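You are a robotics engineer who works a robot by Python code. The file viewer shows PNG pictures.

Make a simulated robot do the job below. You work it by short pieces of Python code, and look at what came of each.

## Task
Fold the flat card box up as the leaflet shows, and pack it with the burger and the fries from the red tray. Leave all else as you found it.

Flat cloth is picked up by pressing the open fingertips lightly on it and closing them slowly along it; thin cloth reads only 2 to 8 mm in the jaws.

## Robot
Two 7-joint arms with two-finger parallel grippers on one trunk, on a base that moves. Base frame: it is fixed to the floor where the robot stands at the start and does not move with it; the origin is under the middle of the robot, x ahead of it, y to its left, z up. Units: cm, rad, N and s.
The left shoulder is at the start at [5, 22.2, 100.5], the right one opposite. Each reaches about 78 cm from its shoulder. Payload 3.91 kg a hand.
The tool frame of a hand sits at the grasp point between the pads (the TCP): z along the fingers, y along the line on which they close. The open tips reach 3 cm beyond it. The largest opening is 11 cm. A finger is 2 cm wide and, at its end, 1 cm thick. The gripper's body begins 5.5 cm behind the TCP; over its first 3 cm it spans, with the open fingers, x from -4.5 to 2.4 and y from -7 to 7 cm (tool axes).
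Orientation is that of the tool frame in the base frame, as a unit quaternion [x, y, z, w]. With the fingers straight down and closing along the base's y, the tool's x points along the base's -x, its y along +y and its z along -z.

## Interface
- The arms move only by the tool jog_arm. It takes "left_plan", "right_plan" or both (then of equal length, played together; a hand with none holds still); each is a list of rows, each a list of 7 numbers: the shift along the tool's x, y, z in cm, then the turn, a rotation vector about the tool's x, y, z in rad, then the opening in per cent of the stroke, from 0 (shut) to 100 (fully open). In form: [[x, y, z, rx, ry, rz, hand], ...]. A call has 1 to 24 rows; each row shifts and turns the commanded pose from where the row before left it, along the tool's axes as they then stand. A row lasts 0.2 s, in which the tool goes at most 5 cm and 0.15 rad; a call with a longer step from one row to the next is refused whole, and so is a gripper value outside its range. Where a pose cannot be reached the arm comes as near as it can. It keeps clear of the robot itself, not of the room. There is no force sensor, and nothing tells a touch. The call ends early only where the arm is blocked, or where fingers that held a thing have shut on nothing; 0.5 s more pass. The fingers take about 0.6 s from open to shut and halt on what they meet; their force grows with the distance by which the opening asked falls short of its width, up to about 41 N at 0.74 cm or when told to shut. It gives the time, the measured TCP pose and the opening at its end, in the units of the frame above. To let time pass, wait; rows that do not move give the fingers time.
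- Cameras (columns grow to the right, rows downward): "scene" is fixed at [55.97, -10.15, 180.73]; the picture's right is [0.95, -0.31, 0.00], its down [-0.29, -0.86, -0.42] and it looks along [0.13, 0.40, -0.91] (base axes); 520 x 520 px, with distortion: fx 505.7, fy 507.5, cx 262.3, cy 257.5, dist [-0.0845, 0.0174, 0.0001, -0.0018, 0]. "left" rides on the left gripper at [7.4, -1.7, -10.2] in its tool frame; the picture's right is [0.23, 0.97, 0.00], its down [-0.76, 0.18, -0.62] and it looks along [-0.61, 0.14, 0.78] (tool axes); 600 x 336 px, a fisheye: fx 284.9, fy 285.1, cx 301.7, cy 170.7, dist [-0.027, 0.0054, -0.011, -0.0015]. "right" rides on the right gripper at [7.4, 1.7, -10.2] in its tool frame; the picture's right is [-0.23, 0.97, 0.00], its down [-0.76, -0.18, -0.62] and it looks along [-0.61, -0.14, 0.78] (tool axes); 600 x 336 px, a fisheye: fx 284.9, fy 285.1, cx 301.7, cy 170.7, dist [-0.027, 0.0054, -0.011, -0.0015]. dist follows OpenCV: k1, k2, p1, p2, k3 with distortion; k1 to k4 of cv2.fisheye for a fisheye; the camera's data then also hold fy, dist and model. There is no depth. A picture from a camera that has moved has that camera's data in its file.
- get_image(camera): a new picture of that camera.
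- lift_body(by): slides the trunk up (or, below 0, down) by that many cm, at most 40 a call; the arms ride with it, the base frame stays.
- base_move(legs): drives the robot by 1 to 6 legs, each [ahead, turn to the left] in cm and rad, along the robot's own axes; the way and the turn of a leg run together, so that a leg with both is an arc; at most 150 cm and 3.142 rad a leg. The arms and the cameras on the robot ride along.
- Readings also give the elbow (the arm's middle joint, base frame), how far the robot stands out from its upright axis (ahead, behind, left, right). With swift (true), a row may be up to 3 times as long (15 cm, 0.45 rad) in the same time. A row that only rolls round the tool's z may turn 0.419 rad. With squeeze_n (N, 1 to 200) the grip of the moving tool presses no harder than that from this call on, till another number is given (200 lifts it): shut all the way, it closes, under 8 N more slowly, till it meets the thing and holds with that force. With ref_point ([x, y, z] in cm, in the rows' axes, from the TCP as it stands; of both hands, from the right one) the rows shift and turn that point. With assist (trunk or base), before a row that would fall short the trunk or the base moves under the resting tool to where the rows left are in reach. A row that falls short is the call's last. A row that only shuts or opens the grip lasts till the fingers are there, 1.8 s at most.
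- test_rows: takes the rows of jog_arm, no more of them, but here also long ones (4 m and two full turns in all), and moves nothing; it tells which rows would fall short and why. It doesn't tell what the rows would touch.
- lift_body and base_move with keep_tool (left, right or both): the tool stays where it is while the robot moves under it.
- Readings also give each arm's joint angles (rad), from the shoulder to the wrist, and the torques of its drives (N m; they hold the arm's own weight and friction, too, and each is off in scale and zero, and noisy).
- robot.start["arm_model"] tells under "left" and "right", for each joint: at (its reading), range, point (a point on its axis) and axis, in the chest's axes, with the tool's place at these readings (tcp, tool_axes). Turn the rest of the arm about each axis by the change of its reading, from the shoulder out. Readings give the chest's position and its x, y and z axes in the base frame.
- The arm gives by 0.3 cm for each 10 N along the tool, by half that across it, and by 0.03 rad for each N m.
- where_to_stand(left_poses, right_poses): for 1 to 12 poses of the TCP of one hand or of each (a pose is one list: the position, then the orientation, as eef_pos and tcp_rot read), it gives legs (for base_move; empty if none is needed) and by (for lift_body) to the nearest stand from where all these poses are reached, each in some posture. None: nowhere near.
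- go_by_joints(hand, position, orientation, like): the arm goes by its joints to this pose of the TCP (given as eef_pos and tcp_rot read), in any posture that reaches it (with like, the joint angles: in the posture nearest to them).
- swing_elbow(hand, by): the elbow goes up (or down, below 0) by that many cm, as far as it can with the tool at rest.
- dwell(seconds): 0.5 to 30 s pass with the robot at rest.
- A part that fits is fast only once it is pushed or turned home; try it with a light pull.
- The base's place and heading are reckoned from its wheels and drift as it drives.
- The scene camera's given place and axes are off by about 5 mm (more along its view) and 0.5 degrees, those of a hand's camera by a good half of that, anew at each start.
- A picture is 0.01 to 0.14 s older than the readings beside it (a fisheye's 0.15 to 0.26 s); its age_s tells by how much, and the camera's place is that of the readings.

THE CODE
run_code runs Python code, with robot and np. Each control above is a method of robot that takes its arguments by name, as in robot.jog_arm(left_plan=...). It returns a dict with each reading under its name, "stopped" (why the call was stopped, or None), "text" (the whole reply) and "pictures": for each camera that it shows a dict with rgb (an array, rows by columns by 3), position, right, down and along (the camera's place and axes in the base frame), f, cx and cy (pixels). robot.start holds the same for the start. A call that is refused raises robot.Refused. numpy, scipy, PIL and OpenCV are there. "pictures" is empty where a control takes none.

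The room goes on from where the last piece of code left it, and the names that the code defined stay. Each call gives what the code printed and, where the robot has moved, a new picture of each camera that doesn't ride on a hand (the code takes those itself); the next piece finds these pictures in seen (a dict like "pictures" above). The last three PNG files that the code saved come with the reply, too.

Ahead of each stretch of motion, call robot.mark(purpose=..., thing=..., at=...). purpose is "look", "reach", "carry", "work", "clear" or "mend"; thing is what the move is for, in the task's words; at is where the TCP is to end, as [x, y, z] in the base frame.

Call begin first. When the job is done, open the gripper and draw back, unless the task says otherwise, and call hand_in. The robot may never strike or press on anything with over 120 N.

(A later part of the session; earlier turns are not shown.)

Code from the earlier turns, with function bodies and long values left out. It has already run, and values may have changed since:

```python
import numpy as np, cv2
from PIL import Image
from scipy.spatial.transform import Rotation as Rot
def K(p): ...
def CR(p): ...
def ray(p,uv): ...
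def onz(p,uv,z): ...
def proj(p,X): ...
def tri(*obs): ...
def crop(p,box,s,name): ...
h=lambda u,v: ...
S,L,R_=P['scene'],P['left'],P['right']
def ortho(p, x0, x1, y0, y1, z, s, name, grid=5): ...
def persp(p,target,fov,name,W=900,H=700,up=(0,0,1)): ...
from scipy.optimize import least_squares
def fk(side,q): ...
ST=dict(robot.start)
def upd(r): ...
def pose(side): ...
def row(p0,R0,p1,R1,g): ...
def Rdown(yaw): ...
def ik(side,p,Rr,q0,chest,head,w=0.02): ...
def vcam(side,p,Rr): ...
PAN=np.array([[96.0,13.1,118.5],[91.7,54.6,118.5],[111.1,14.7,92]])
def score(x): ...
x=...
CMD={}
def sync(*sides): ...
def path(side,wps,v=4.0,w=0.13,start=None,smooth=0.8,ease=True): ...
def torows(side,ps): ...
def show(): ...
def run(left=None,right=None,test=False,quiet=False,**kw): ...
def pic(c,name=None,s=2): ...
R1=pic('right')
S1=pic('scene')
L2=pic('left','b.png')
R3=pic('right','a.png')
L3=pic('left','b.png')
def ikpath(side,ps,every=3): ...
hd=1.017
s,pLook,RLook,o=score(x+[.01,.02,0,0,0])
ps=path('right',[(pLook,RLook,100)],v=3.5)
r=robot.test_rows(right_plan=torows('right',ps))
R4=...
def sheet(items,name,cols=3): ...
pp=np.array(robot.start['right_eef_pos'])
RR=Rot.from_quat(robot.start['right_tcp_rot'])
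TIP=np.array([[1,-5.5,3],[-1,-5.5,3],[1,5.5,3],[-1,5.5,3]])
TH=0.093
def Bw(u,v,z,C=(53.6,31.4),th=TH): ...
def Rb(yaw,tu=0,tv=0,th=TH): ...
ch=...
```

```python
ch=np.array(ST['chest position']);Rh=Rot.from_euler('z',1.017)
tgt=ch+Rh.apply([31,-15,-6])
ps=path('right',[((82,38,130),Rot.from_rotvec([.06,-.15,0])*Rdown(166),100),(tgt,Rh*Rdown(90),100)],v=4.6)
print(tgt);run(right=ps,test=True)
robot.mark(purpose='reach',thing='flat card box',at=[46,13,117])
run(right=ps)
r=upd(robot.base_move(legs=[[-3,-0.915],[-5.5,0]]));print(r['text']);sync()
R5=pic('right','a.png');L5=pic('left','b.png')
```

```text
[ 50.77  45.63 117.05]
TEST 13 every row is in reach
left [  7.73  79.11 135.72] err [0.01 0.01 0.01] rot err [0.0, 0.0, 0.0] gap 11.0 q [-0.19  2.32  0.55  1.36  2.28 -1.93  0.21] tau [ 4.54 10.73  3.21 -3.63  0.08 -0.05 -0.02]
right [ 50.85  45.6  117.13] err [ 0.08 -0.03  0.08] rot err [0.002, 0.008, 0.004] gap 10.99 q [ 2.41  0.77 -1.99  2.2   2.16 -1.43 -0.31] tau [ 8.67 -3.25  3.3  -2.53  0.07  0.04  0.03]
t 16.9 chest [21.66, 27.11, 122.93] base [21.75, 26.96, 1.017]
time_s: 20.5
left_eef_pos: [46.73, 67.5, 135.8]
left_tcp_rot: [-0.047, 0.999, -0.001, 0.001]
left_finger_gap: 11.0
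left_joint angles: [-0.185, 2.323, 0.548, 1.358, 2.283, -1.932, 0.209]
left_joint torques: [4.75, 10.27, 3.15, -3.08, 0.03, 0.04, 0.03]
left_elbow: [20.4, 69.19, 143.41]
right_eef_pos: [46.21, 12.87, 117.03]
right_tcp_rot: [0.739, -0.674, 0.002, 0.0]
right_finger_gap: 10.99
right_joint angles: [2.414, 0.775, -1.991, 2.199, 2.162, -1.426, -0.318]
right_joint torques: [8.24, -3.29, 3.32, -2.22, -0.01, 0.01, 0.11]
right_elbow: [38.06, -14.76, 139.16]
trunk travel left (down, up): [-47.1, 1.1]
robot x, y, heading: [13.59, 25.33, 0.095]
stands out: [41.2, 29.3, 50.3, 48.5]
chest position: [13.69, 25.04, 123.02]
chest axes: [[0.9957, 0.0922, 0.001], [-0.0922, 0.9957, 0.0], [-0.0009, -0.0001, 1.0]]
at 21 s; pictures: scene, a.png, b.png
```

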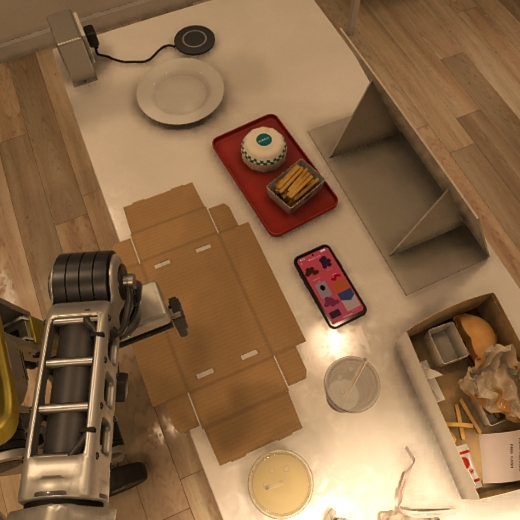

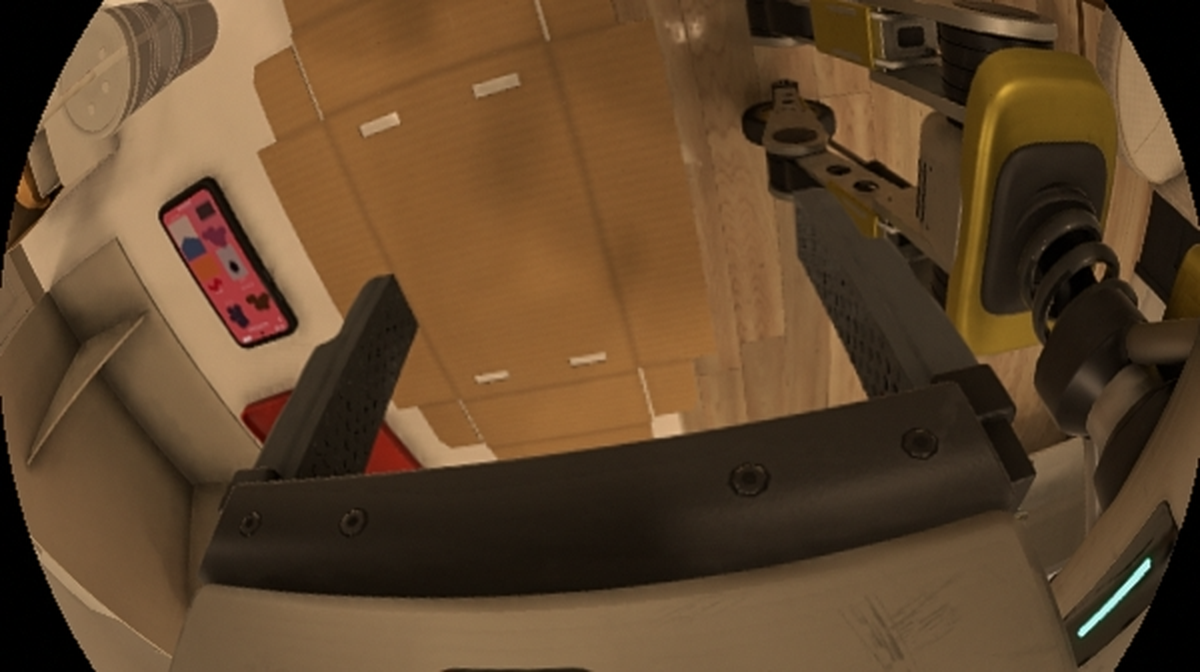

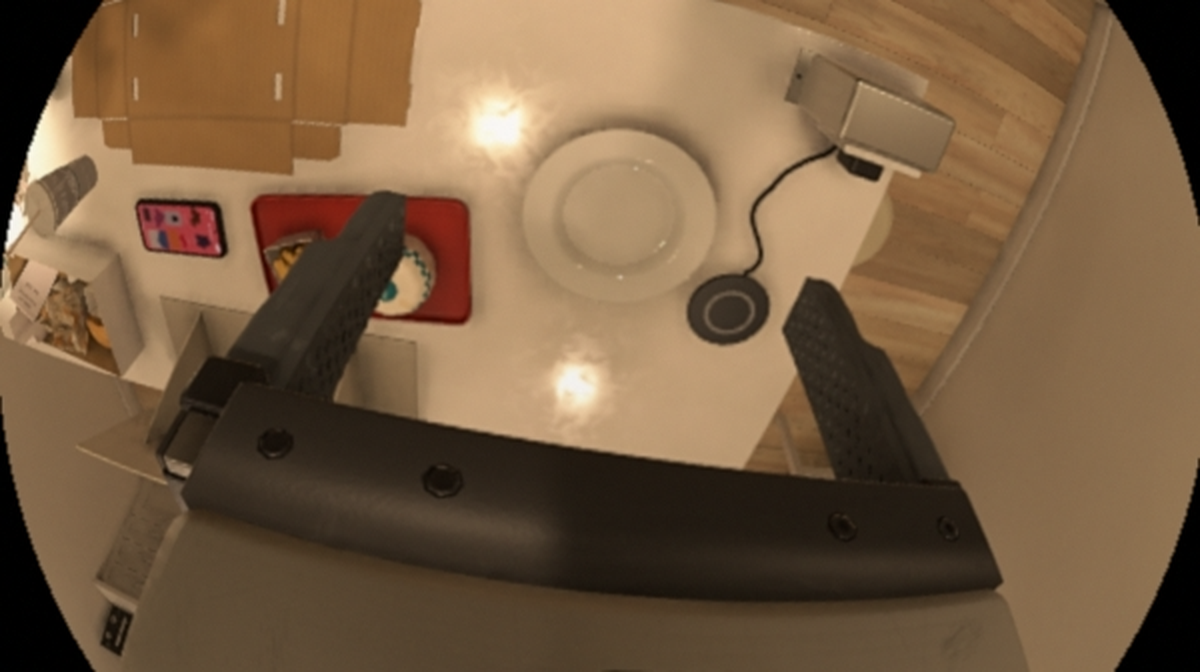

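```python
ch=np.array(ST['chest position']);hd=0.093
pT=np.array([54.8,31,104.]);RT=Rb(0)
qT,e,m,el=ik('left',pT,RT,np.array([1.9,.4,-2.0,1.6,1.8,-1.3,1.3]),ch,hd,w=.1);print(qT,e,m,el)
qL=np.array(ST['left_joint angles']);Rh=Rot.from_euler('z',hd)
for t in np.linspace(0,1,9):
    p,M,pts=fk('left',qL+(qT-qL)*t);print(Rh.apply(p)+ch,M[:,2],Rh.apply(pts[3])+ch,Rh.apply(pts[5])+ch)
```

```text
[ 1.87  0.28 -1.93  1.7   1.84 -1.27  1.33] 5.7897759935685693e-05 0.6321655747833703 [ 43.92  56.5  131.06]
[ 46.66  67.51 135.86] [ 0. -0. -1.] [ 20.18  69.07 143.44] [ 46.66  67.53 154.86]
[ 43.12  75.66 130.1 ] [ 0.08 -0.18 -0.98] [ 15.07  73.54 137.71] [ 41.22  78.88 148.73]
[ 42.82  78.11 121.27] [ 0.12 -0.37 -0.92] [ 13.55  76.41 130.23] [ 39.81  84.86 138.77]
[ 46.36  74.35 112.85] [ 0.1  -0.53 -0.84] [ 16.05  77.45 123.04] [ 43.5   84.29 128.78]
[ 51.72  65.42 107.58] [ 0.01 -0.63 -0.77] [ 21.85  76.57 118.05] [ 50.4   77.39 122.27]
[ 55.86  53.67 105.86] [-0.11 -0.63 -0.77] [ 29.38  73.79 116.55] [ 56.85  65.79 120.45]
[ 56.97  42.2  105.85] [-0.19 -0.51 -0.84] [ 36.66  69.3  118.83] [ 59.73  52.2  121.77]
[ 55.75  34.   105.37] [-0.17 -0.29 -0.94] [ 41.89  63.4  124.15] [ 58.4   39.73 123.29]
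[ 54.8  31.  104. ] [-0. -0. -1.] [ 43.92  56.5  131.06] [ 54.8  31.  123. ]
at 21 s; pictures: none, as the robot has not moved
```

```python
def avg(c,n=6,name=None):
    p=pic(c);p['rgb']=np.mean([p['rgb']]+[pic(c)['rgb'] for i in range(n-1)],0).round().astype(np.uint8)
    if name: crop(p,(0,0,p['rgb'].shape[1],p['rgb'].shape[0]),2,name)
    return p
L5=avg('left');R5=avg('right');S5=avg('scene')
robot.mark(purpose='reach',thing='floor of the flat card box',at=[54.8,29,95])
r=upd(robot.go_by_joints(hand='left',position=pT.tolist(),orientation=RT.as_quat().tolist(),like=qT.tolist()));print(r['text']);sync('left')
L6=avg('left',name='a.png');R6=avg('right',name='b.png');S6=avg('scene')
```

```text
time_s: 25.3
left_eef_pos: [54.83, 31.08, 104.05]
left_tcp_rot: [-0.047, 0.999, 0.001, -0.002]
left_finger_gap: 11.0
left_joint angles: [1.84, 0.288, -1.888, 1.702, 1.806, -1.311, 1.34]
left_joint torques: [8.3, 1.32, 4.38, -1.12, 0.03, 0.0, -0.06]
left_elbow: [44.2, 56.82, 129.97]
right_eef_pos: [46.26, 12.9, 117.0]
right_tcp_rot: [0.739, -0.674, 0.001, 0.001]
right_finger_gap: 10.99
right_joint angles: [2.416, 0.773, -1.993, 2.201, 2.162, -1.424, -0.318]
right_joint torques: [8.13, -2.6, 3.44, -2.27, 0.02, -0.03, 0.07]
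right_elbow: [37.82, -14.76, 139.2]
trunk travel left (down, up): [-47.1, 1.1]
robot x, y, heading: [13.56, 25.33, 0.095]
stands out: [45.9, 29.3, 35.0, 48.5]
chest position: [13.89, 25.07, 122.91]
chest axes: [[0.9957, 0.0921, 0.0], [-0.0921, 0.9957, -0.0001], [0.0, 0.0001, 1.0]]
at 25 s; pictures: scene, a.png, b.png
```

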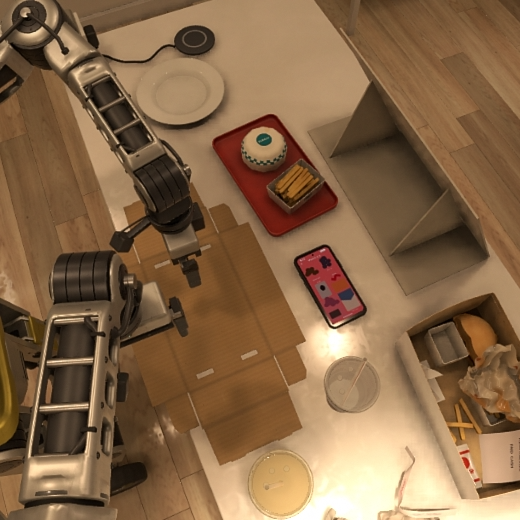

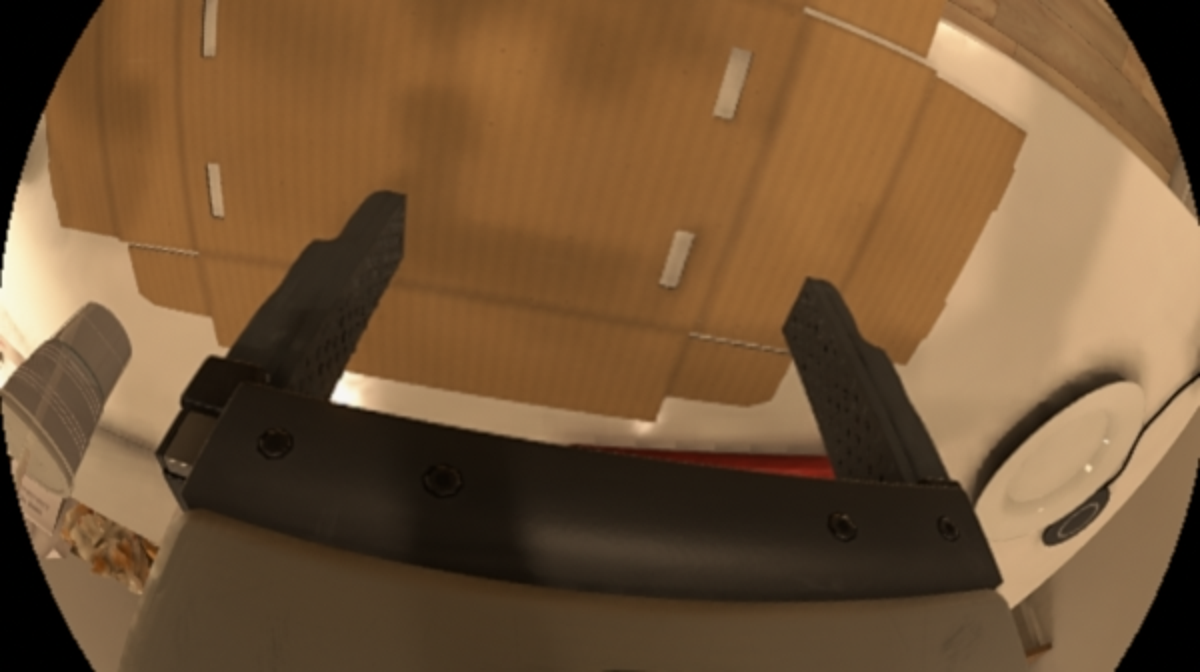

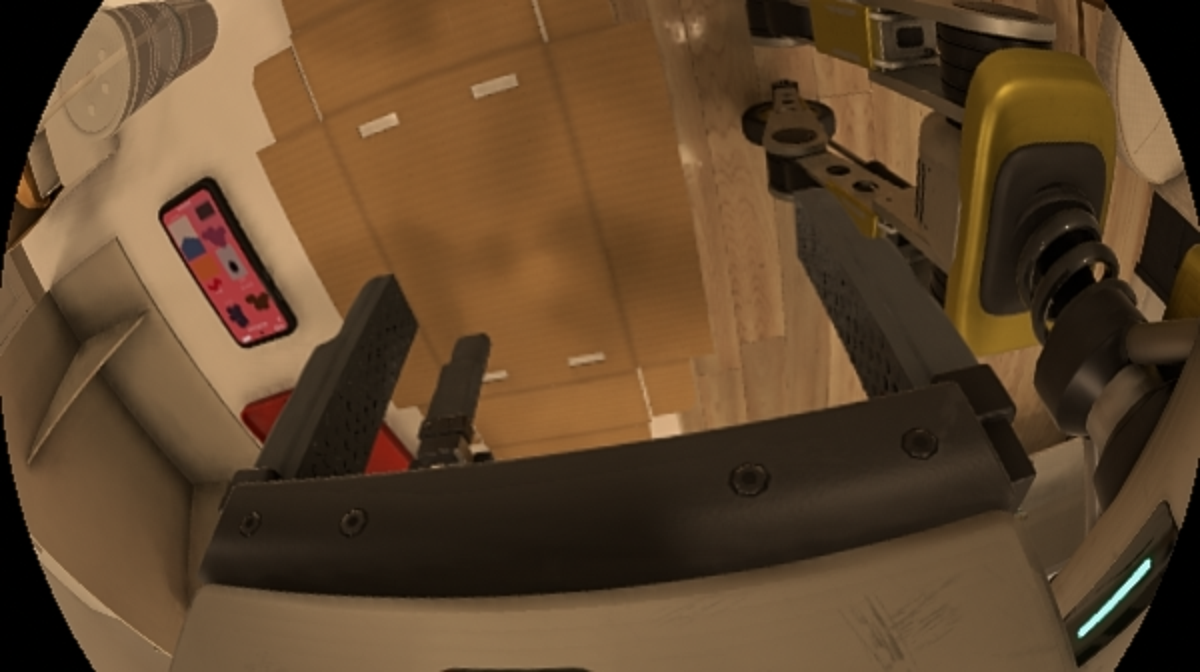

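```python
views=dict(S1=(S1,'scene',0),L=(L,'left',0),R_=(R_,'right',0),L2=(L2,'left',0),R1=(R1,'right',0),R3=(R3,'right',1),R5=(R5,'right',2),L5=(L5,'left',2),L6=(L6,'left',2),R6=(R6,'right',2))
man=dict(S1=dict(FL=(497,445),FR=(611,681),NR=(307,813),LN=(247,416),LF=(385,366),RN=(440,931),RF=(604,854),sLN=(324,528),sLF=(406,497),sRN=(410,746),sRF=(498,710)),
L=dict(NL=(515,128),NR=(162,131),LN=(716,258),LF=(675,417),RN=(81,219),RF=(123,351),sLN=(481,275),sLF=(481,371),sRN=(200,254)),
R_=dict(NR=(702,87),NL=(1027,36),RN=(545,235),RF=(609,379),FR=(772,397),FL=(1013,330),LN=(1124,107),LF=(1111,245),sLN=(1015,157),sLF=(1011,243),sRN=(758,215),sRF=(775,306)),
L2=dict(NR=(296,59),NL=(548,61),RN=(207,127),RF=(225,236),LN=(677,145),LF=(652,270),FL=(528,309),sRN=(315,148),sRF=(323,216),sLN=(522,157),sLF=(517,231)),
R3=dict(FL=(737,279),FR=(990,211),LF=(633,376),RF=(1096,250),RN=(1096,372),sLF=(781,368),sRF=(988,312)),
R5=dict(FR=(258,151),NR=(653,22),NL=(716,355),sRF=(380,125),sRN=(496,85),sLF=(491,377),sLN=(588,359)),
L5=dict(FR=(133,163),FL=(293,174),LF=(406,126),RF=(74,116),sLF=(278,86),sRF=(136,89),sRN=(136,24)),
L6=dict(FL=(655,421),LN=(1027,133),LF=(908,365),RF=(61,226),sLN=(732,83),sLF=(677,259),sRF=(216,190)),
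R6=dict(sRF=(378,125),sRN=(494,86),sLN=(586,359)))
def centroid(p,uv):
    u,v=int(uv[0]),int(uv[1]);u0,v0=max(u-22,0),max(v-22,0);w=p['rgb'][v0:v+23,u0:u+23,2].astype(float)
    bg=np.median(w);fg=w[v-v0-1:v-v0+2,u-u0-1:u-u0+2].max();n,lab=cv2.connectedComponents((w>(bg+fg)/2).astype(np.uint8))
    l=np.bincount(lab[v-v0-1:v-v0+2,u-u0-1:u-u0+2].ravel())[1:].argmax()+1
    m=cv2.dilate((lab==l).astype(np.uint8),np.ones((3,3)))*np.clip((w-bg)/(fg-bg),0,.8);V,U=np.indices(w.shape)
    return np.array([(U*m).sum()/m.sum()+u0,(V*m).sum()/m.sum()+v0])
OBS=[(k,n,centroid(views[k][0],h(*uv)) if n[0]=='s' else np.array(h(*uv))) for k in man for n,uv in man[k].items()]
def adj(p,d):
    c=dict(p);M=CR(p);c['position']=p['position']+M@d[:3];M=M@Rot.from_rotvec(d[3:6]).as_matrix();c.update(right=M[:,0],down=M[:,1],along=M[:,2]);return c
def gpt(n,g):
    U,A,w,e,su,sv=g;sg={'L':1,'R':-1,'F':1,'N':-1}
    if n[0]=='s': return su*sg[n[2]],sv*sg[n[1]]
    if n[0] in 'FN': return U*sg[n[0]],A*sg[n[1]]
    return w*sg[n[1]],e*sg[n[0]]
tipuv={'right':[(196.3,136.3),(208.7,162),(396.5,95.3),(398.3,128.5)],'left':[(202.8,96.7),(201.2,128.3),(402.8,137.8),(390.5,163.7)]}
vk=list(man);ci={'scene':0,'left':1,'right':2}
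def res(x,dbg=False):
    cal=x[:18].reshape(3,6);ep=x[18:27].reshape(3,3);z=x[27];g=x[28:34];nz=x[34:].reshape(-1,6);out=[]
    cams={k:adj(views[k][0],cal[ci[views[k][1]]]+nz[i]) for i,k in enumerate(vk)}
    for k,n,uv in OBS:
        e=ep[views[k][2]];X=Bw(*gpt(n,g),0,e[:2],e[2]);X[2]=z;d=proj(cams[k],X)[0]-uv;out+=list(d/(.3 if n[0]=='s' else .7))
        if dbg and np.abs(d).max()>1: print(k,n,d)
    for s in tipuv:
        d=proj(adj(vcam(s,np.zeros(3),Rot.identity()),cal[ci[s]]),TIP)-tipuv[s];out+=list(d.ravel()/1.0)
        if dbg: print(s,d.ravel())
    out+=list((cal/np.array([[.5,.5,1,.009,.009,.009],[.3]*3+[.005]*3,[.3]*3+[.005]*3])).ravel())+list((nz/([.05]*3+[.002]*3)).ravel())
    return np.array(out)
x0=np.r_[np.zeros(18),[55.4,22.5,.093]*3,91.9,14.5,13.3,7.4,26.4,4.2,11.4,np.zeros(6*len(vk))]
sol=least_squares(res,x0,loss='soft_l1');xx=sol.x;res(xx,True)
sd=np.sqrt(np.diag(np.linalg.inv(sol.jac.T@sol.jac)))
with np.printoptions(precision=4): print(xx[:18].reshape(3,6));print(xx[18:27].reshape(3,3),xx[27],xx[28:34]);print(sd[18:34])
CAL=dict(zip(ci,xx[:18].reshape(3,6)))
c=adj(L6,CAL['left']);ortho(c,42,72,26,54,xx[27],35,'a.png',grid=2)
crop(L6,(320,0,530,220),5,'b.png')
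```

```text
L NR [-1.07  0.12]
L LF [-1.64  0.42]
L RF [ 1.16 -0.37]
R_ FL [-0.44 -1.32]
R_ LF [-0.23 -1.05]
R5 NR [-0.66 -1.39]
R5 NL [-0.61 -1.53]
right [-0.29 -0.38  0.9   1.47 -0.35 -0.25 -0.38 -0.56]
left [ 0.22 -0.82  0.1   0.45  0.72 -0.53 -0.6   1.18]
[[ 0.0474  0.0239  0.7454  0.006  -0.0029 -0.0037]
 [-0.1291 -0.2181  0.0842  0.0018 -0.0013  0.0028]
 [ 0.093  -0.3565  0.1102 -0.0061  0.0052 -0.0053]]
[[55.3394 22.9727  0.099 ]
 [56.0929 24.2757  0.1074]
 [55.6194 23.9243  0.1064]] 91.84040957038067 [14.4023 13.1425  7.3942 26.5004  4.1711 11.3998]
[0.1111 0.0818 0.0029 0.1862 0.1826 0.0043 0.0786 0.0685 0.0029 0.1182
 0.0513 0.0446 0.0392 0.0715 0.0163 0.0281]
at 25 s; pictures: a.png, b.png
```

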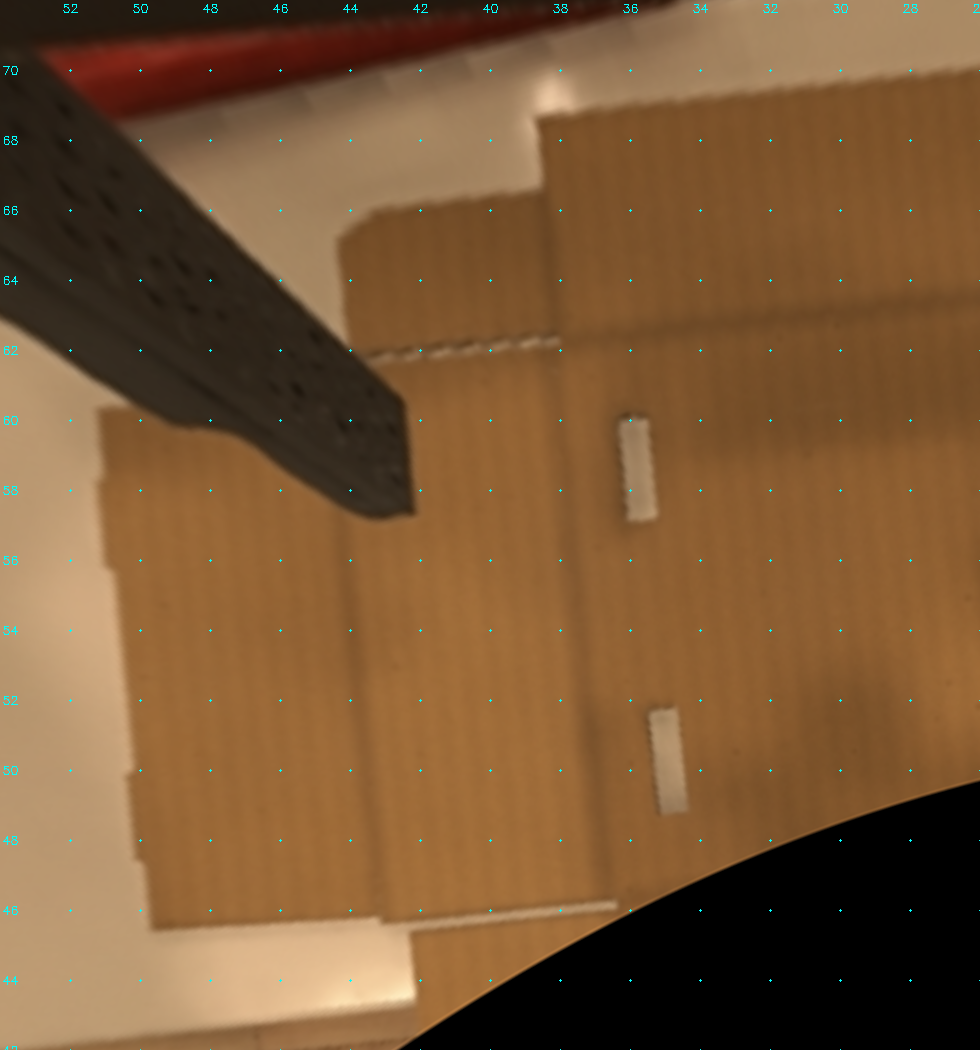

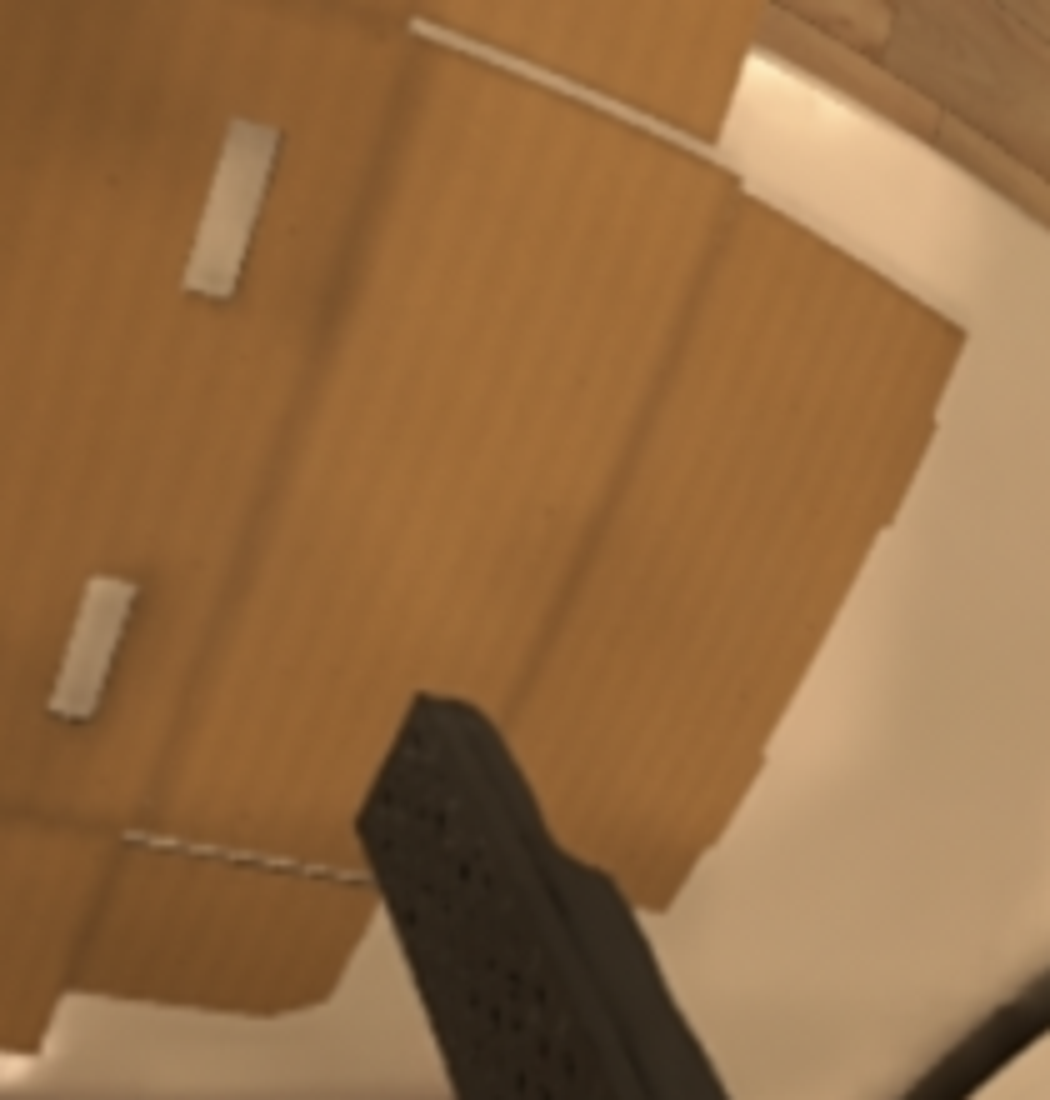

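```python
BOX=dict(C=xx[24:26].copy(),th=xx[26],z=91.85)
def Bw(u,v,z,C=None,th=None):
    C=BOX['C'] if C is None else C;th=BOX['th'] if th is None else th
    return np.array([C[0]+u*np.cos(th)-v*np.sin(th),C[1]+u*np.sin(th)+v*np.cos(th),BOX['z']+z])
def Bi(X): return Rot.from_euler('z',-BOX['th']).apply(np.array(X)-[*BOX['C'],BOX['z']])
def Rb(yaw,tu=0,tv=0,th=None):
    th=BOX['th'] if th is None else th
    return Rot.from_euler('z',th)*Rot.from_euler('y',-tu,degrees=True)*Rot.from_euler('x',tv,degrees=True)*Rdown(yaw)
EP0=xx[18:21].copy();EP2=xx[24:27].copy()
def toNow(c,e=None):
    e=EP0 if e is None else e
    Rz=Rot.from_euler('z',EP2[2]-e[2]);c=dict(c)
    c['position']=Rz.apply(c['position']-[*e[:2],0])+[*EP2[:2],0]
    for k in ('right','down','along'): c[k]=Rz.apply(c[k])
    return c
def cam(c,name=None,n=4):
    p=adj(avg(c,n,name),CAL[c]);return toNow(p) if c=='scene' else p
def jac(side):
    q=np.array(ST[side+'_joint angles']);Rc=np.array(ST['chest axes']).T;p0=fk(side,q)[0]
    return np.array([Rc@(fk(side,q+1e-4*np.eye(7)[i])[0]-p0)/1e-4/100 for i in range(7)])
def force(side,t0): return np.linalg.lstsq(jac(side),np.array(ST[side+'_joint torques'])-t0,rcond=None)[0]
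run(left=path('left',[(Bw(0,6.3,3.5),Rb(0),100)],v=3))
tL0=np.array(ST['left_joint torques']);L7=cam('left')
print('slot',Bi(onz(L7,centroid(L7,proj(L7,Bw(4.17,11.4,0))[0]),91.85)))
run(left=path('left',[(Bw(0,6.3,2.7),Rb(0),100)],v=.4,ease=False))
print(force('left',tL0))
L8=cam('left','a.png');R8=cam('right','b.png')
```

```text
left [54.95 30.01 95.35] err [-0.   -0.18  0.  ] rot err [0.0, -0.002, 0.004] gap 11.0 q [ 1.68  0.22 -1.99  1.63  1.66 -1.17  1.39] tau [ 9.14  0.4   4.37 -0.18  0.05  0.   -0.02]
right [ 46.26  12.88 116.98] err [ 0.05  0.01 -0.05] rot err [-0.003, -0.0, -0.0] gap 10.99 q [ 2.41  0.78 -1.99  2.2   2.16 -1.42 -0.32] tau [ 8.08 -3.29  3.37 -2.29  0.04 -0.02  0.03]
t 26.7 chest [13.72, 25.06, 123.07] base [13.56, 25.33, 0.095]
slot [ 4.2  11.25  0.  ]
left [54.95 30.05 95.27] err [-0.   -0.14  0.72] rot err [-0.002, -0.006, 0.002] gap 11.0 q [ 1.67  0.22 -1.99  1.63  1.65 -1.17  1.39] tau [ 4.83 -0.19  1.42 -0.61 -0.07  0.1   0.11]
right [ 46.17  12.86 117.02] err [-0.04 -0.01 -0.01] rot err [0.0, 0.0, 0.0] gap 10.99 q [ 2.41  0.78 -2.    2.2   2.16 -1.42 -0.32] tau [ 7.71 -3.09  3.24 -2.05 -0.01  0.05  0.1 ]
t 27.4 chest [13.51, 25.01, 123.1] base [13.56, 25.32, 0.095]
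[  2.19  -1.66 -13.05]
at 27 s; pictures: scene, a.png, b.png
```

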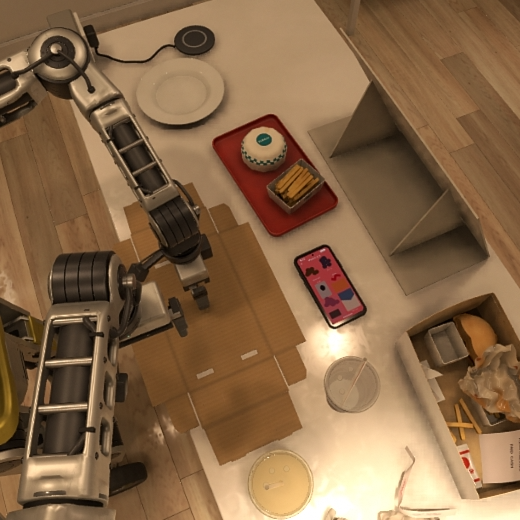

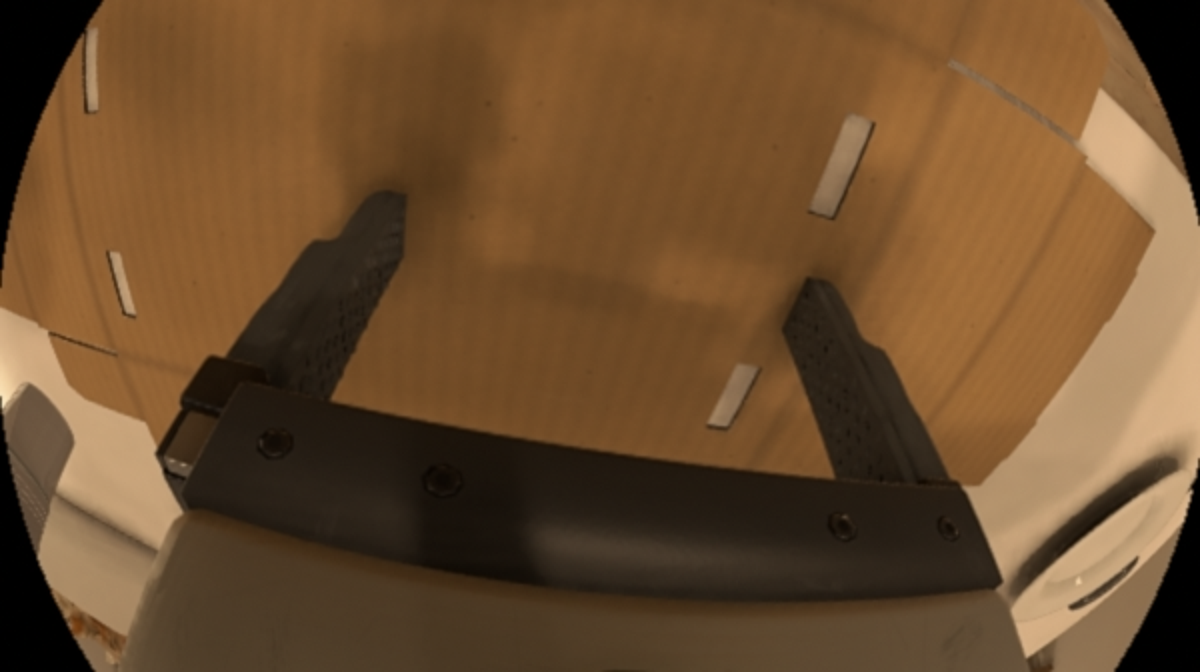

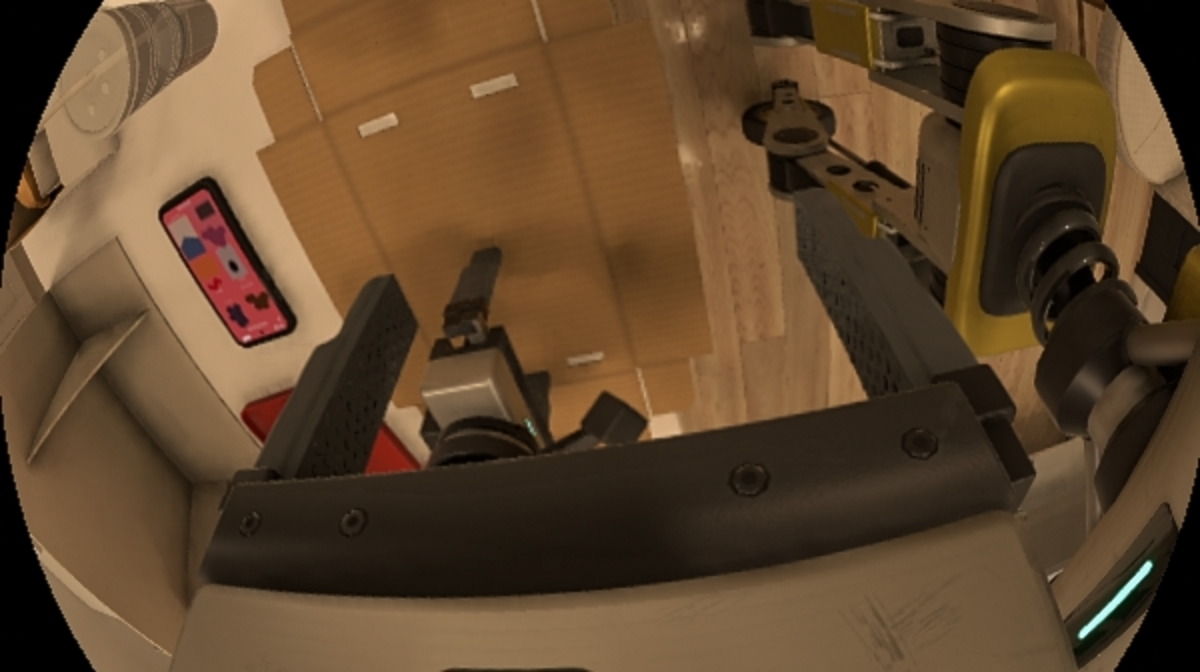

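```python
L8r=avg('left');R8r=avg('right')
views['L8']=(L8r,'left',2);views['R8']=(R8r,'right',2)
man['L8']=dict(LN=(1156,231),sLN=(842,166),sLF=(733,397),sRF=(121,284),sRN=(91,70))
man['R8']=dict(sRF=(378,125),sRN=(494,86),sLN=(586,359))
OBS=[(k,n,centroid(views[k][0],h(*uv)) if n[0]=='s' else np.array(h(*uv))) for k in man for n,uv in man[k].items()]
vk=list(man)
def res(x,dbg=False):
    cal=x[:18].reshape(3,6);ep=x[18:27].reshape(3,3);z=x[27];g=x[28:34];tl,tw,dz0,dzr=x[34:38];nz=x[38:].reshape(-1,6);out=[]
    cams={k:adj(views[k][0],cal[ci[views[k][1]]]+nz[i]) for i,k in enumerate(vk)}
    for k,n,uv in OBS:
        e=ep[views[k][2]];X=Bw(*gpt(n,g),0,e[:2],e[2]);X[2]=z-(.08 if n[0]=='s' else 0)+(dz0 if views[k][2]<2 else 0)+(dzr if views[k][1]=='right' else 0);d=proj(cams[k],X)[0]-uv;out+=list(d/(.3 if n[0]=='s' else .7))
        if dbg and np.abs(d).max()>1: print(k,n,d)
    for s in tipuv:
        d=proj(adj(vcam(s,np.zeros(3),Rot.identity()),cal[ci[s]]),TIP*[tw,1,tl/3])-tipuv[s];out+=list(d.ravel()/.7)
        if dbg: print(s,d.ravel())
    out+=list((cal/np.array([[.5,.5,1,.009,.009,.009],[.3]*3+[.005]*3,[.3]*3+[.005]*3])).ravel())+list((nz/([.05]*3+[.002]*3)).ravel())+[(tl-3)/.5,(tw-1)/.1,dz0/.1,dzr/.1]
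    return np.array(out)
sol=least_squares(res,np.r_[xx[:34],3,1,0,0,np.zeros(6*len(vk))],loss='soft_l1');x2=sol.x;res(x2,True)
sd=np.sqrt(np.diag(np.linalg.inv(sol.jac.T@sol.jac)))
with np.printoptions(precision=4): print(x2[:18].reshape(3,6));print(x2[18:27].reshape(3,3),x2[27],x2[28:38]);print(sd[18:38]);print(x2[38:].reshape(-1,6))
crop(L8r,(340,40,460,230),6,'a.png')
```

```text
L NR [-1.24  0.29]
L LF [-1.68  0.68]
L RF [ 1.03 -0.2 ]
R_ FL [-0.25 -1.09]
R5 NR [-0.86 -1.47]
R5 NL [-0.48 -1.23]
right [-0.2   0.06  0.36  0.67 -0.21  0.22 -0.31 -1.57]
left [-0.05 -0.26 -0.1  -0.49  0.49  0.06 -0.2   0.51]
[[ 0.0336  0.0341  0.6038  0.0069 -0.0028 -0.0039]
 [-0.1203 -0.0517 -0.0721  0.0026 -0.0015  0.0025]
 [ 0.1046 -0.1759 -0.0432 -0.0047  0.0048 -0.0055]]
[[55.3335 22.9707  0.0992]
 [56.0576 24.258   0.1073]
 [55.6381 23.8909  0.1081]] 92.15301609963105 [14.3938 13.1401  7.3801 26.4835  4.1757 11.3975  2.7619  0.9522 -0.0542
 -0.0295]
[0.1027 0.0753 0.0025 0.1874 0.1728 0.0042 0.0593 0.0531 0.0024 0.2215
 0.0486 0.0431 0.037  0.0683 0.0141 0.0251 0.2096 0.0214 0.0773 0.0826]
[[ 0.0003  0.0003  0.0013  0.0003 -0.0001 -0.0002]
 [-0.0208 -0.0014 -0.0054  0.0007 -0.001   0.0006]
 [ 0.0145 -0.0044  0.0015 -0.      0.0004 -0.0006]
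 [ 0.0057  0.0052 -0.0064 -0.0004  0.      0.0001]
 [-0.0012  0.0023 -0.005  -0.0002  0.0002  0.0002]
 [-0.0356 -0.0012  0.0084  0.0001 -0.0025 -0.0014]
 [ 0.006  -0.0049  0.0127 -0.0002  0.0037  0.0002]
 [-0.0454 -0.0125  0.0035  0.0002 -0.0015 -0.0012]
 [ 0.0387 -0.004  -0.0222  0.0002  0.0034  0.0003]
 [ 0.0367  0.0356  0.0169 -0.0004 -0.0001 -0.0004]
 [ 0.0261 -0.0031 -0.0015 -0.0004  0.0006  0.003 ]]
at 27 s; pictures: a.png
```

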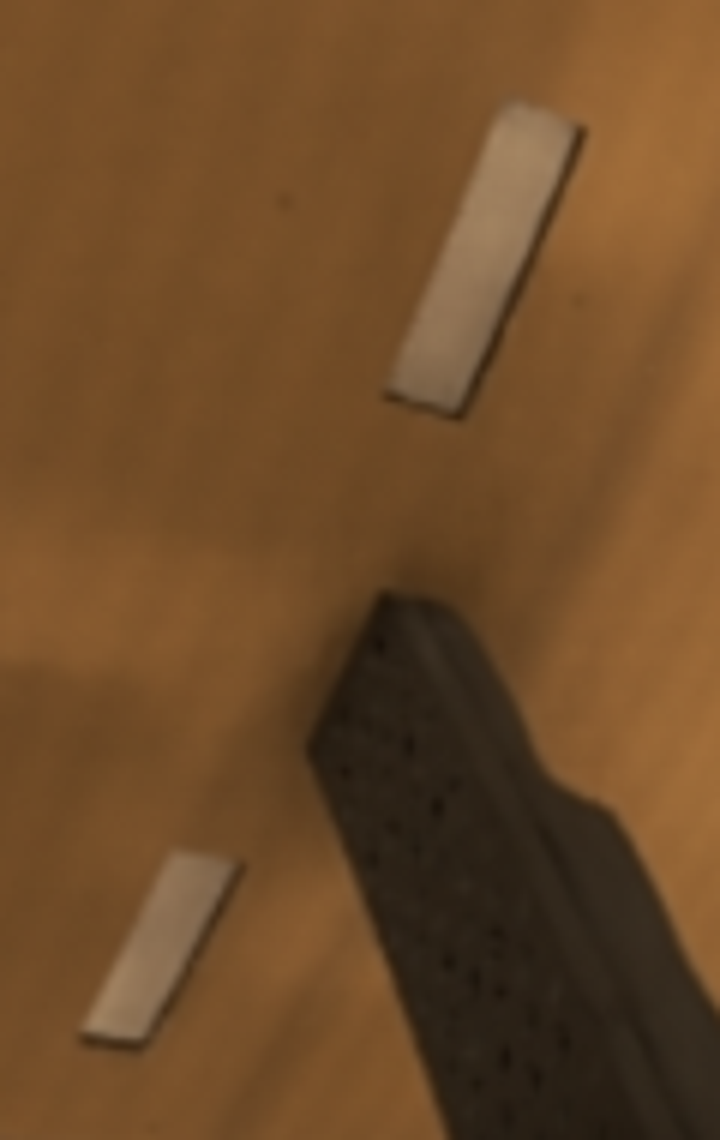

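```python
CAL=dict(zip(ci,x2[:18].reshape(3,6)));EP0=x2[18:21].copy();EP2=x2[24:27].copy();GEO=x2[28:34].copy()
BOX=dict(C=EP2[:2].copy(),th=EP2[2],z=92.2)
CMD['left']=(CMD['left'][0]+[-.03,-.08,-.05],CMD['left'][1])
TL=3.05
def fing(X,Rr,g,sgn,s=0.,out=0.):
    """TCP pose that puts finger sgn's pad point (s cm up from the tip, out cm toward its back) at X; g in cm"""
    return (np.array(X)-Rr.apply([0,sgn*(g/2+out),TL-s]),Rr,g/11*100)
def fitbox(cs,names=('sLN','sLF','sRN','sRF'),setit=True):
    A=[];B=[]
    for c,ns in cs:
        for n in ns or names:
            try:
                uv=proj(c,Bw(*gpt(n,GEO),-.1))[0];X=onz(c,centroid(c,uv),92.07);print(n,Bi(X)[:2]-gpt(n,GEO));A.append(gpt(n,GEO));B.append(X[:2])
            except Exception as e: print(n,'not found')
    s=least_squares(lambda x:np.concatenate([Bw(*a,0,x[:2],x[2])[:2]-b for a,b in zip(A,B)]),[*BOX['C'],BOX['th']])
    print('box',s.x[:2],round(s.x[2],4),'res',np.abs(s.fun).max().round(2))
    if setit: BOX.update(C=s.x[:2],th=s.x[2])
BOX['C']=Bw(-1,9,0)[:2]
pl=path('left',[(Bw(0,6.3,2.55),Rb(0),100)],v=1.3)
pr=path('right',[fing(Bw(-15.4,-7.5,2.0),Rb(90,25),6,1)],v=3.5)
run(left=pl,right=pr,test=True);print(len(pl),len(pr))
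robot.mark(purpose='work',thing='flat card box (slide it clear of the cups)',at=pl[-1][0].tolist())
run(left=pl,right=pr);print(force('left',tL0))
cl=cam('left','a.png');cr=cam('right','b.png');cs=cam('scene')
```

```text
TEST 9 every row is in reach
9 8
left [53.01 38.64 95.22] err [ 0.02 -0.35  0.47] rot err [0.0, -0.006, -0.002] gap 10.93 q [ 1.74  0.49 -2.07  1.85  1.6  -1.13  1.33] tau [ 5.32  2.05  1.01  0.01 -0.23 -0.71 -0.11]
right [40.44 24.02 98.17] err [-0.15  0.25 -0.06] rot err [-0.005, 0.001, 0.001] gap 6.01 q [ 2.04 -0.03 -2.18  2.43  1.1  -1.15  0.96] tau [ 9.21  1.77  2.63  0.46 -0.05 -0.24  0.01]
t 29.5 chest [13.76, 25.01, 122.85] base [13.56, 25.32, 0.095]
[-1.25  4.35 -8.95]
at 30 s; pictures: scene, a.png, b.png
```

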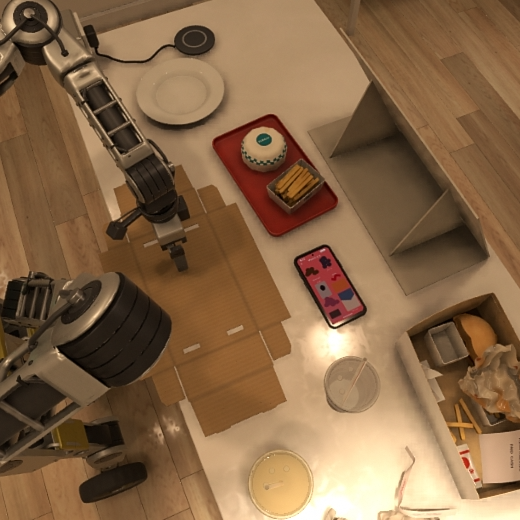

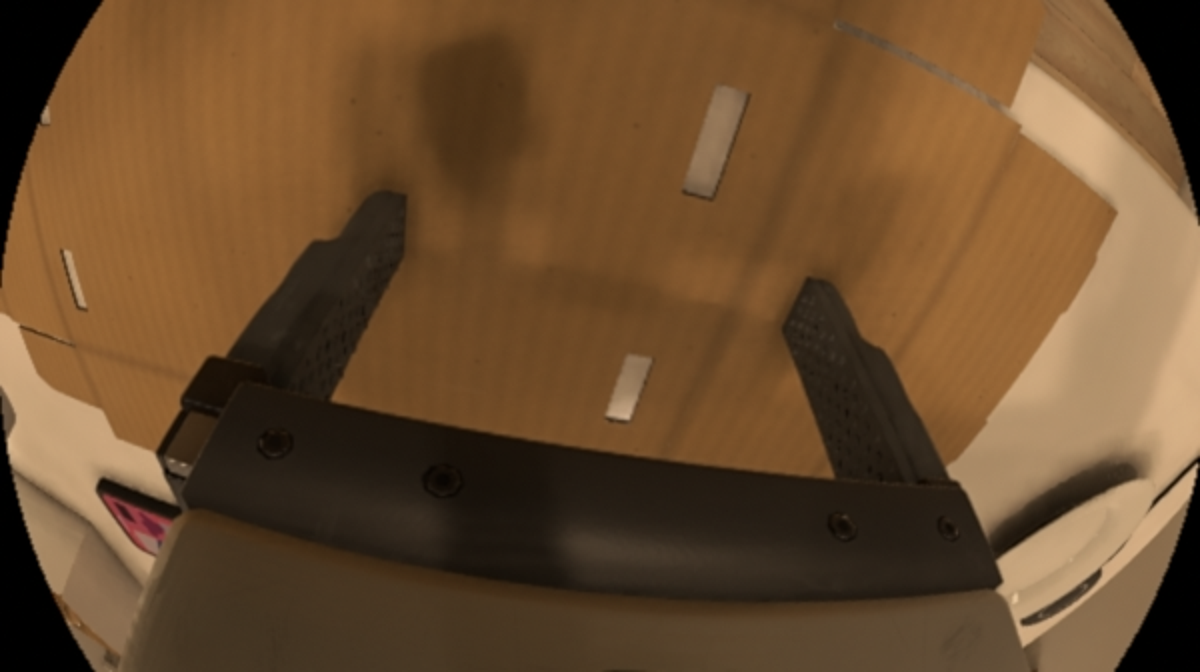

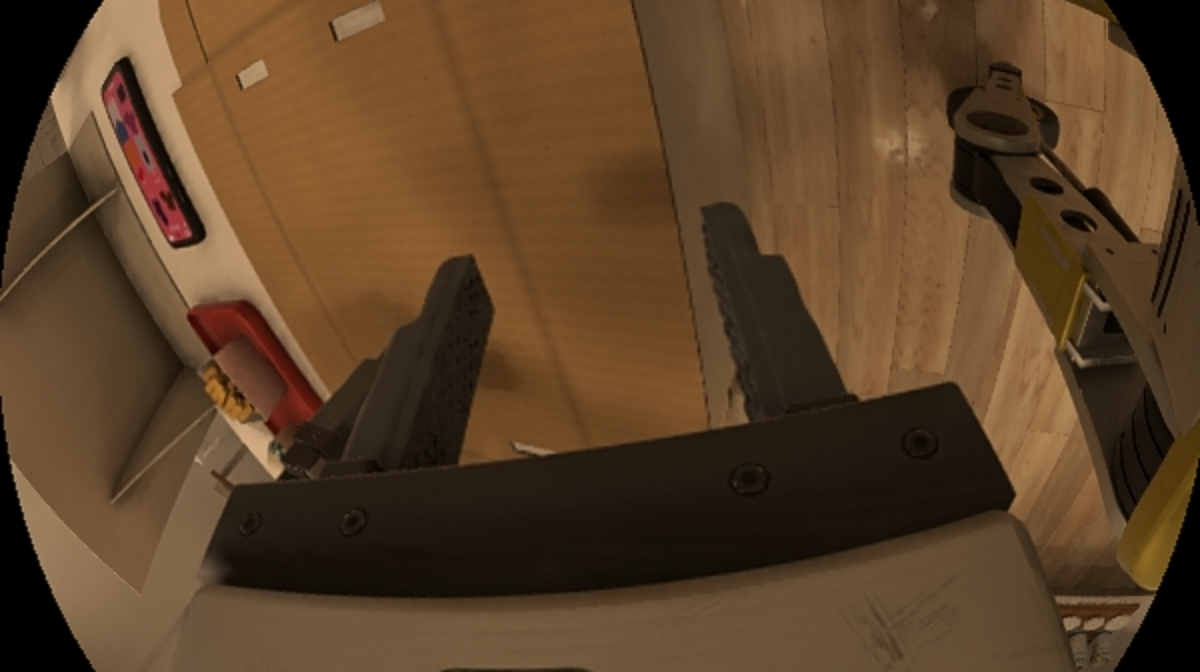

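```python
BOX['C']=Bw(0.3,-3.1,0)[:2]
fitbox([(cs,('sLN','sLF','sRN','sRF'))])
fitbox([(cl,('sLN','sLF','sRF')),(cr,('sRF',))])
print(Bi(pose('left')[0]),Bi(pose('right')[0]),ST['right_elbow'])
print(Bi(onz(cr,[h(632,5),h(668,190),h(705,400)],92.15)))
print('table edge',Bi(onz(cl,[h(1030,63),h(1150,170)],92.0)))
ortho(cs,35,90,-15,70,92.1,12,'a.png')
crop(cr,(330,90,410,170),10,'b.png')
```

```text
sLN [0.77 1.63]
sLF [-1.3  0.1]
sRN [2.13 0.79]
sRF [-1.19 -0.97]
box [54.36 30.08] 0.1133 res 1.91
sLN not found
sLF [-0.45 -0.  ]
sRF [-0.56 -0.79]
sRF [-0.98 -0.58]
box [53.8  29.61] 0.0995 res 0.45
[0.11 9.06 3.02] [-13.85  -4.23   5.97] [47.32, 8.54, 135.14]
[[-13.5  -10.34  -0.05]
 [-13.46  -4.72  -0.05]
 [-13.6    4.14  -0.05]]
table edge [[-9.25 18.98 -0.2 ]
 [-9.22 27.19 -0.2 ]]
at 30 s; pictures: a.png, b.png
```

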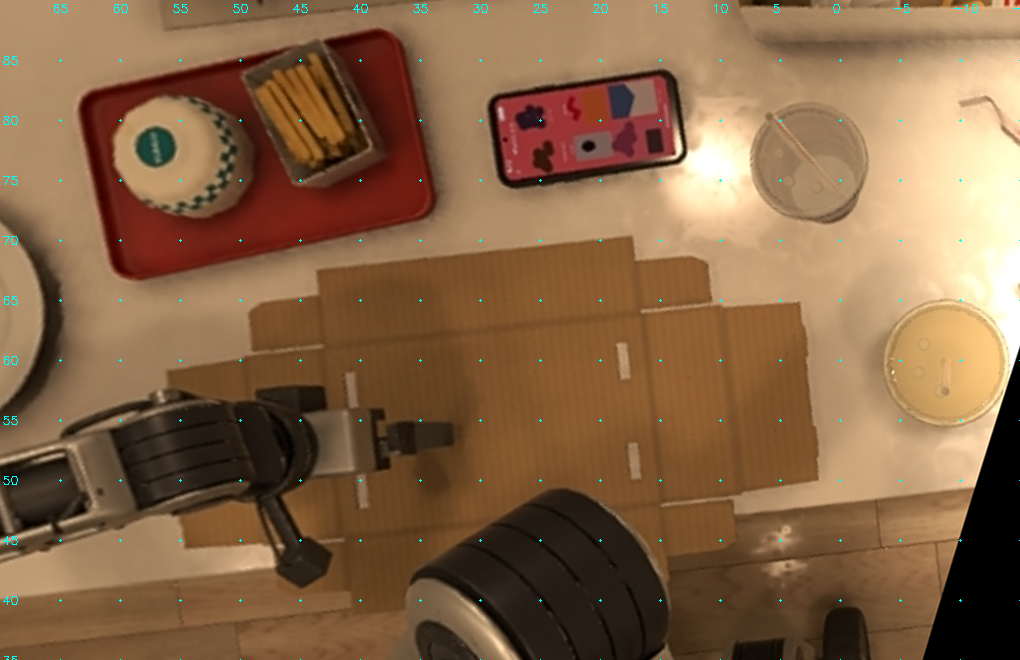

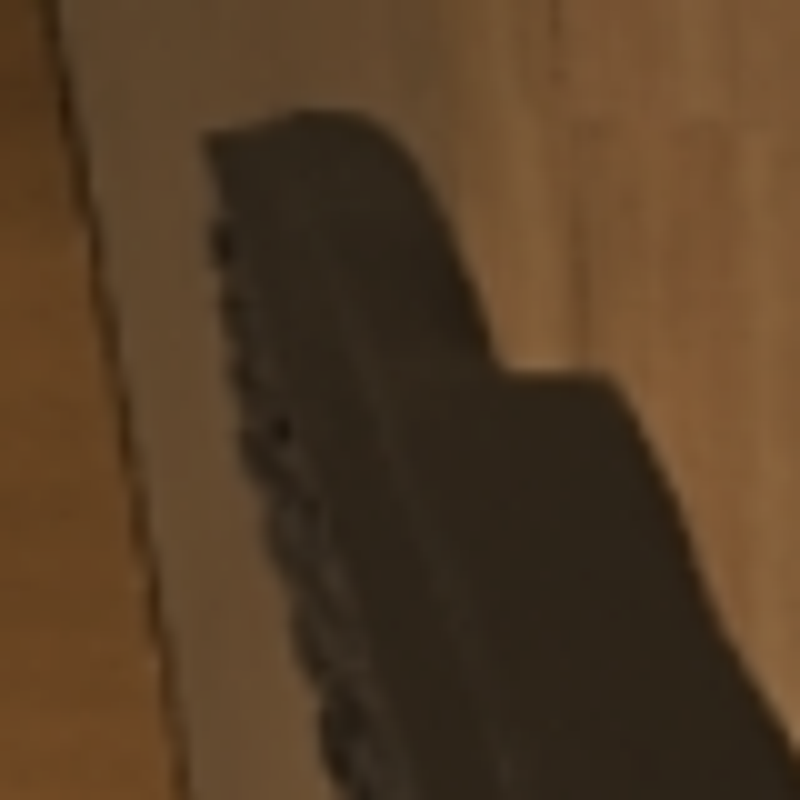

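```python
def fitbox2(obs,setit=True):
    A=[gpt(n,GEO) if isinstance(n,str) else n for c,n,uv in obs]
    B=[onz(c,centroid(c,uv) if n[0]=='s' else uv,92.07 if n[0]=='s' else 92.15)[:2] for c,n,uv in obs]
    s=least_squares(lambda x:np.concatenate([Bw(*a,0,x[:2],x[2])[:2]-b for a,b in zip(A,B)]),[*BOX['C'],BOX['th']])
    print('box',s.x[:2],round(s.x[2],4),'res',s.fun)
    if setit: BOX.update(C=s.x[:2],th=s.x[2])
fitbox2([(cs,'sRN',(192,349)),(cs,'sRF',(235,330)),(cs,'FR',(290,317)),(cs,'FL',(236,203))],False)
fitbox2([(cr,'sRF',h(252,74)),(cr,'FR',h(172,95))],False)
fitbox2([(cl,'sLN',h(715,142)),(cl,'sLF',h(629,388)),(cl,'sRF',h(74,279)),(cl,'LN',h(1118,211))])
print(Bi(onz(cr,[h(632,5),h(668,190),h(705,400)],92.15)))
print('crease',Bi(onz(cr,[h(440,30),h(497,230),h(580,425),h(210,70),h(300,280)],92.15)))
```

```text
box [54.57 28.89] 0.1011 res [-0.01 -0.   -0.05 -0.06  0.03 -0.    0.02  0.07]
box [54.55 28.84] 0.1115 res [ 0. -0. -0.  0.]
box [54.52 29.18] 0.1065 res [ 0.03 -0.02 -0.04  0.   -0.04  0.11  0.06 -0.1 ]
[[-14.24  -9.74  -0.05]
 [-14.16  -4.12  -0.05]
 [-14.24   4.74  -0.05]]
crease [[ -7.7  -10.31  -0.05]
 [ -7.23  -2.65  -0.05]
 [ -7.8    7.8   -0.05]
 [  8.2  -13.18  -0.05]
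 [  8.99   0.28  -0.05]]
at 30 s; pictures: none, as the robot has not moved
```

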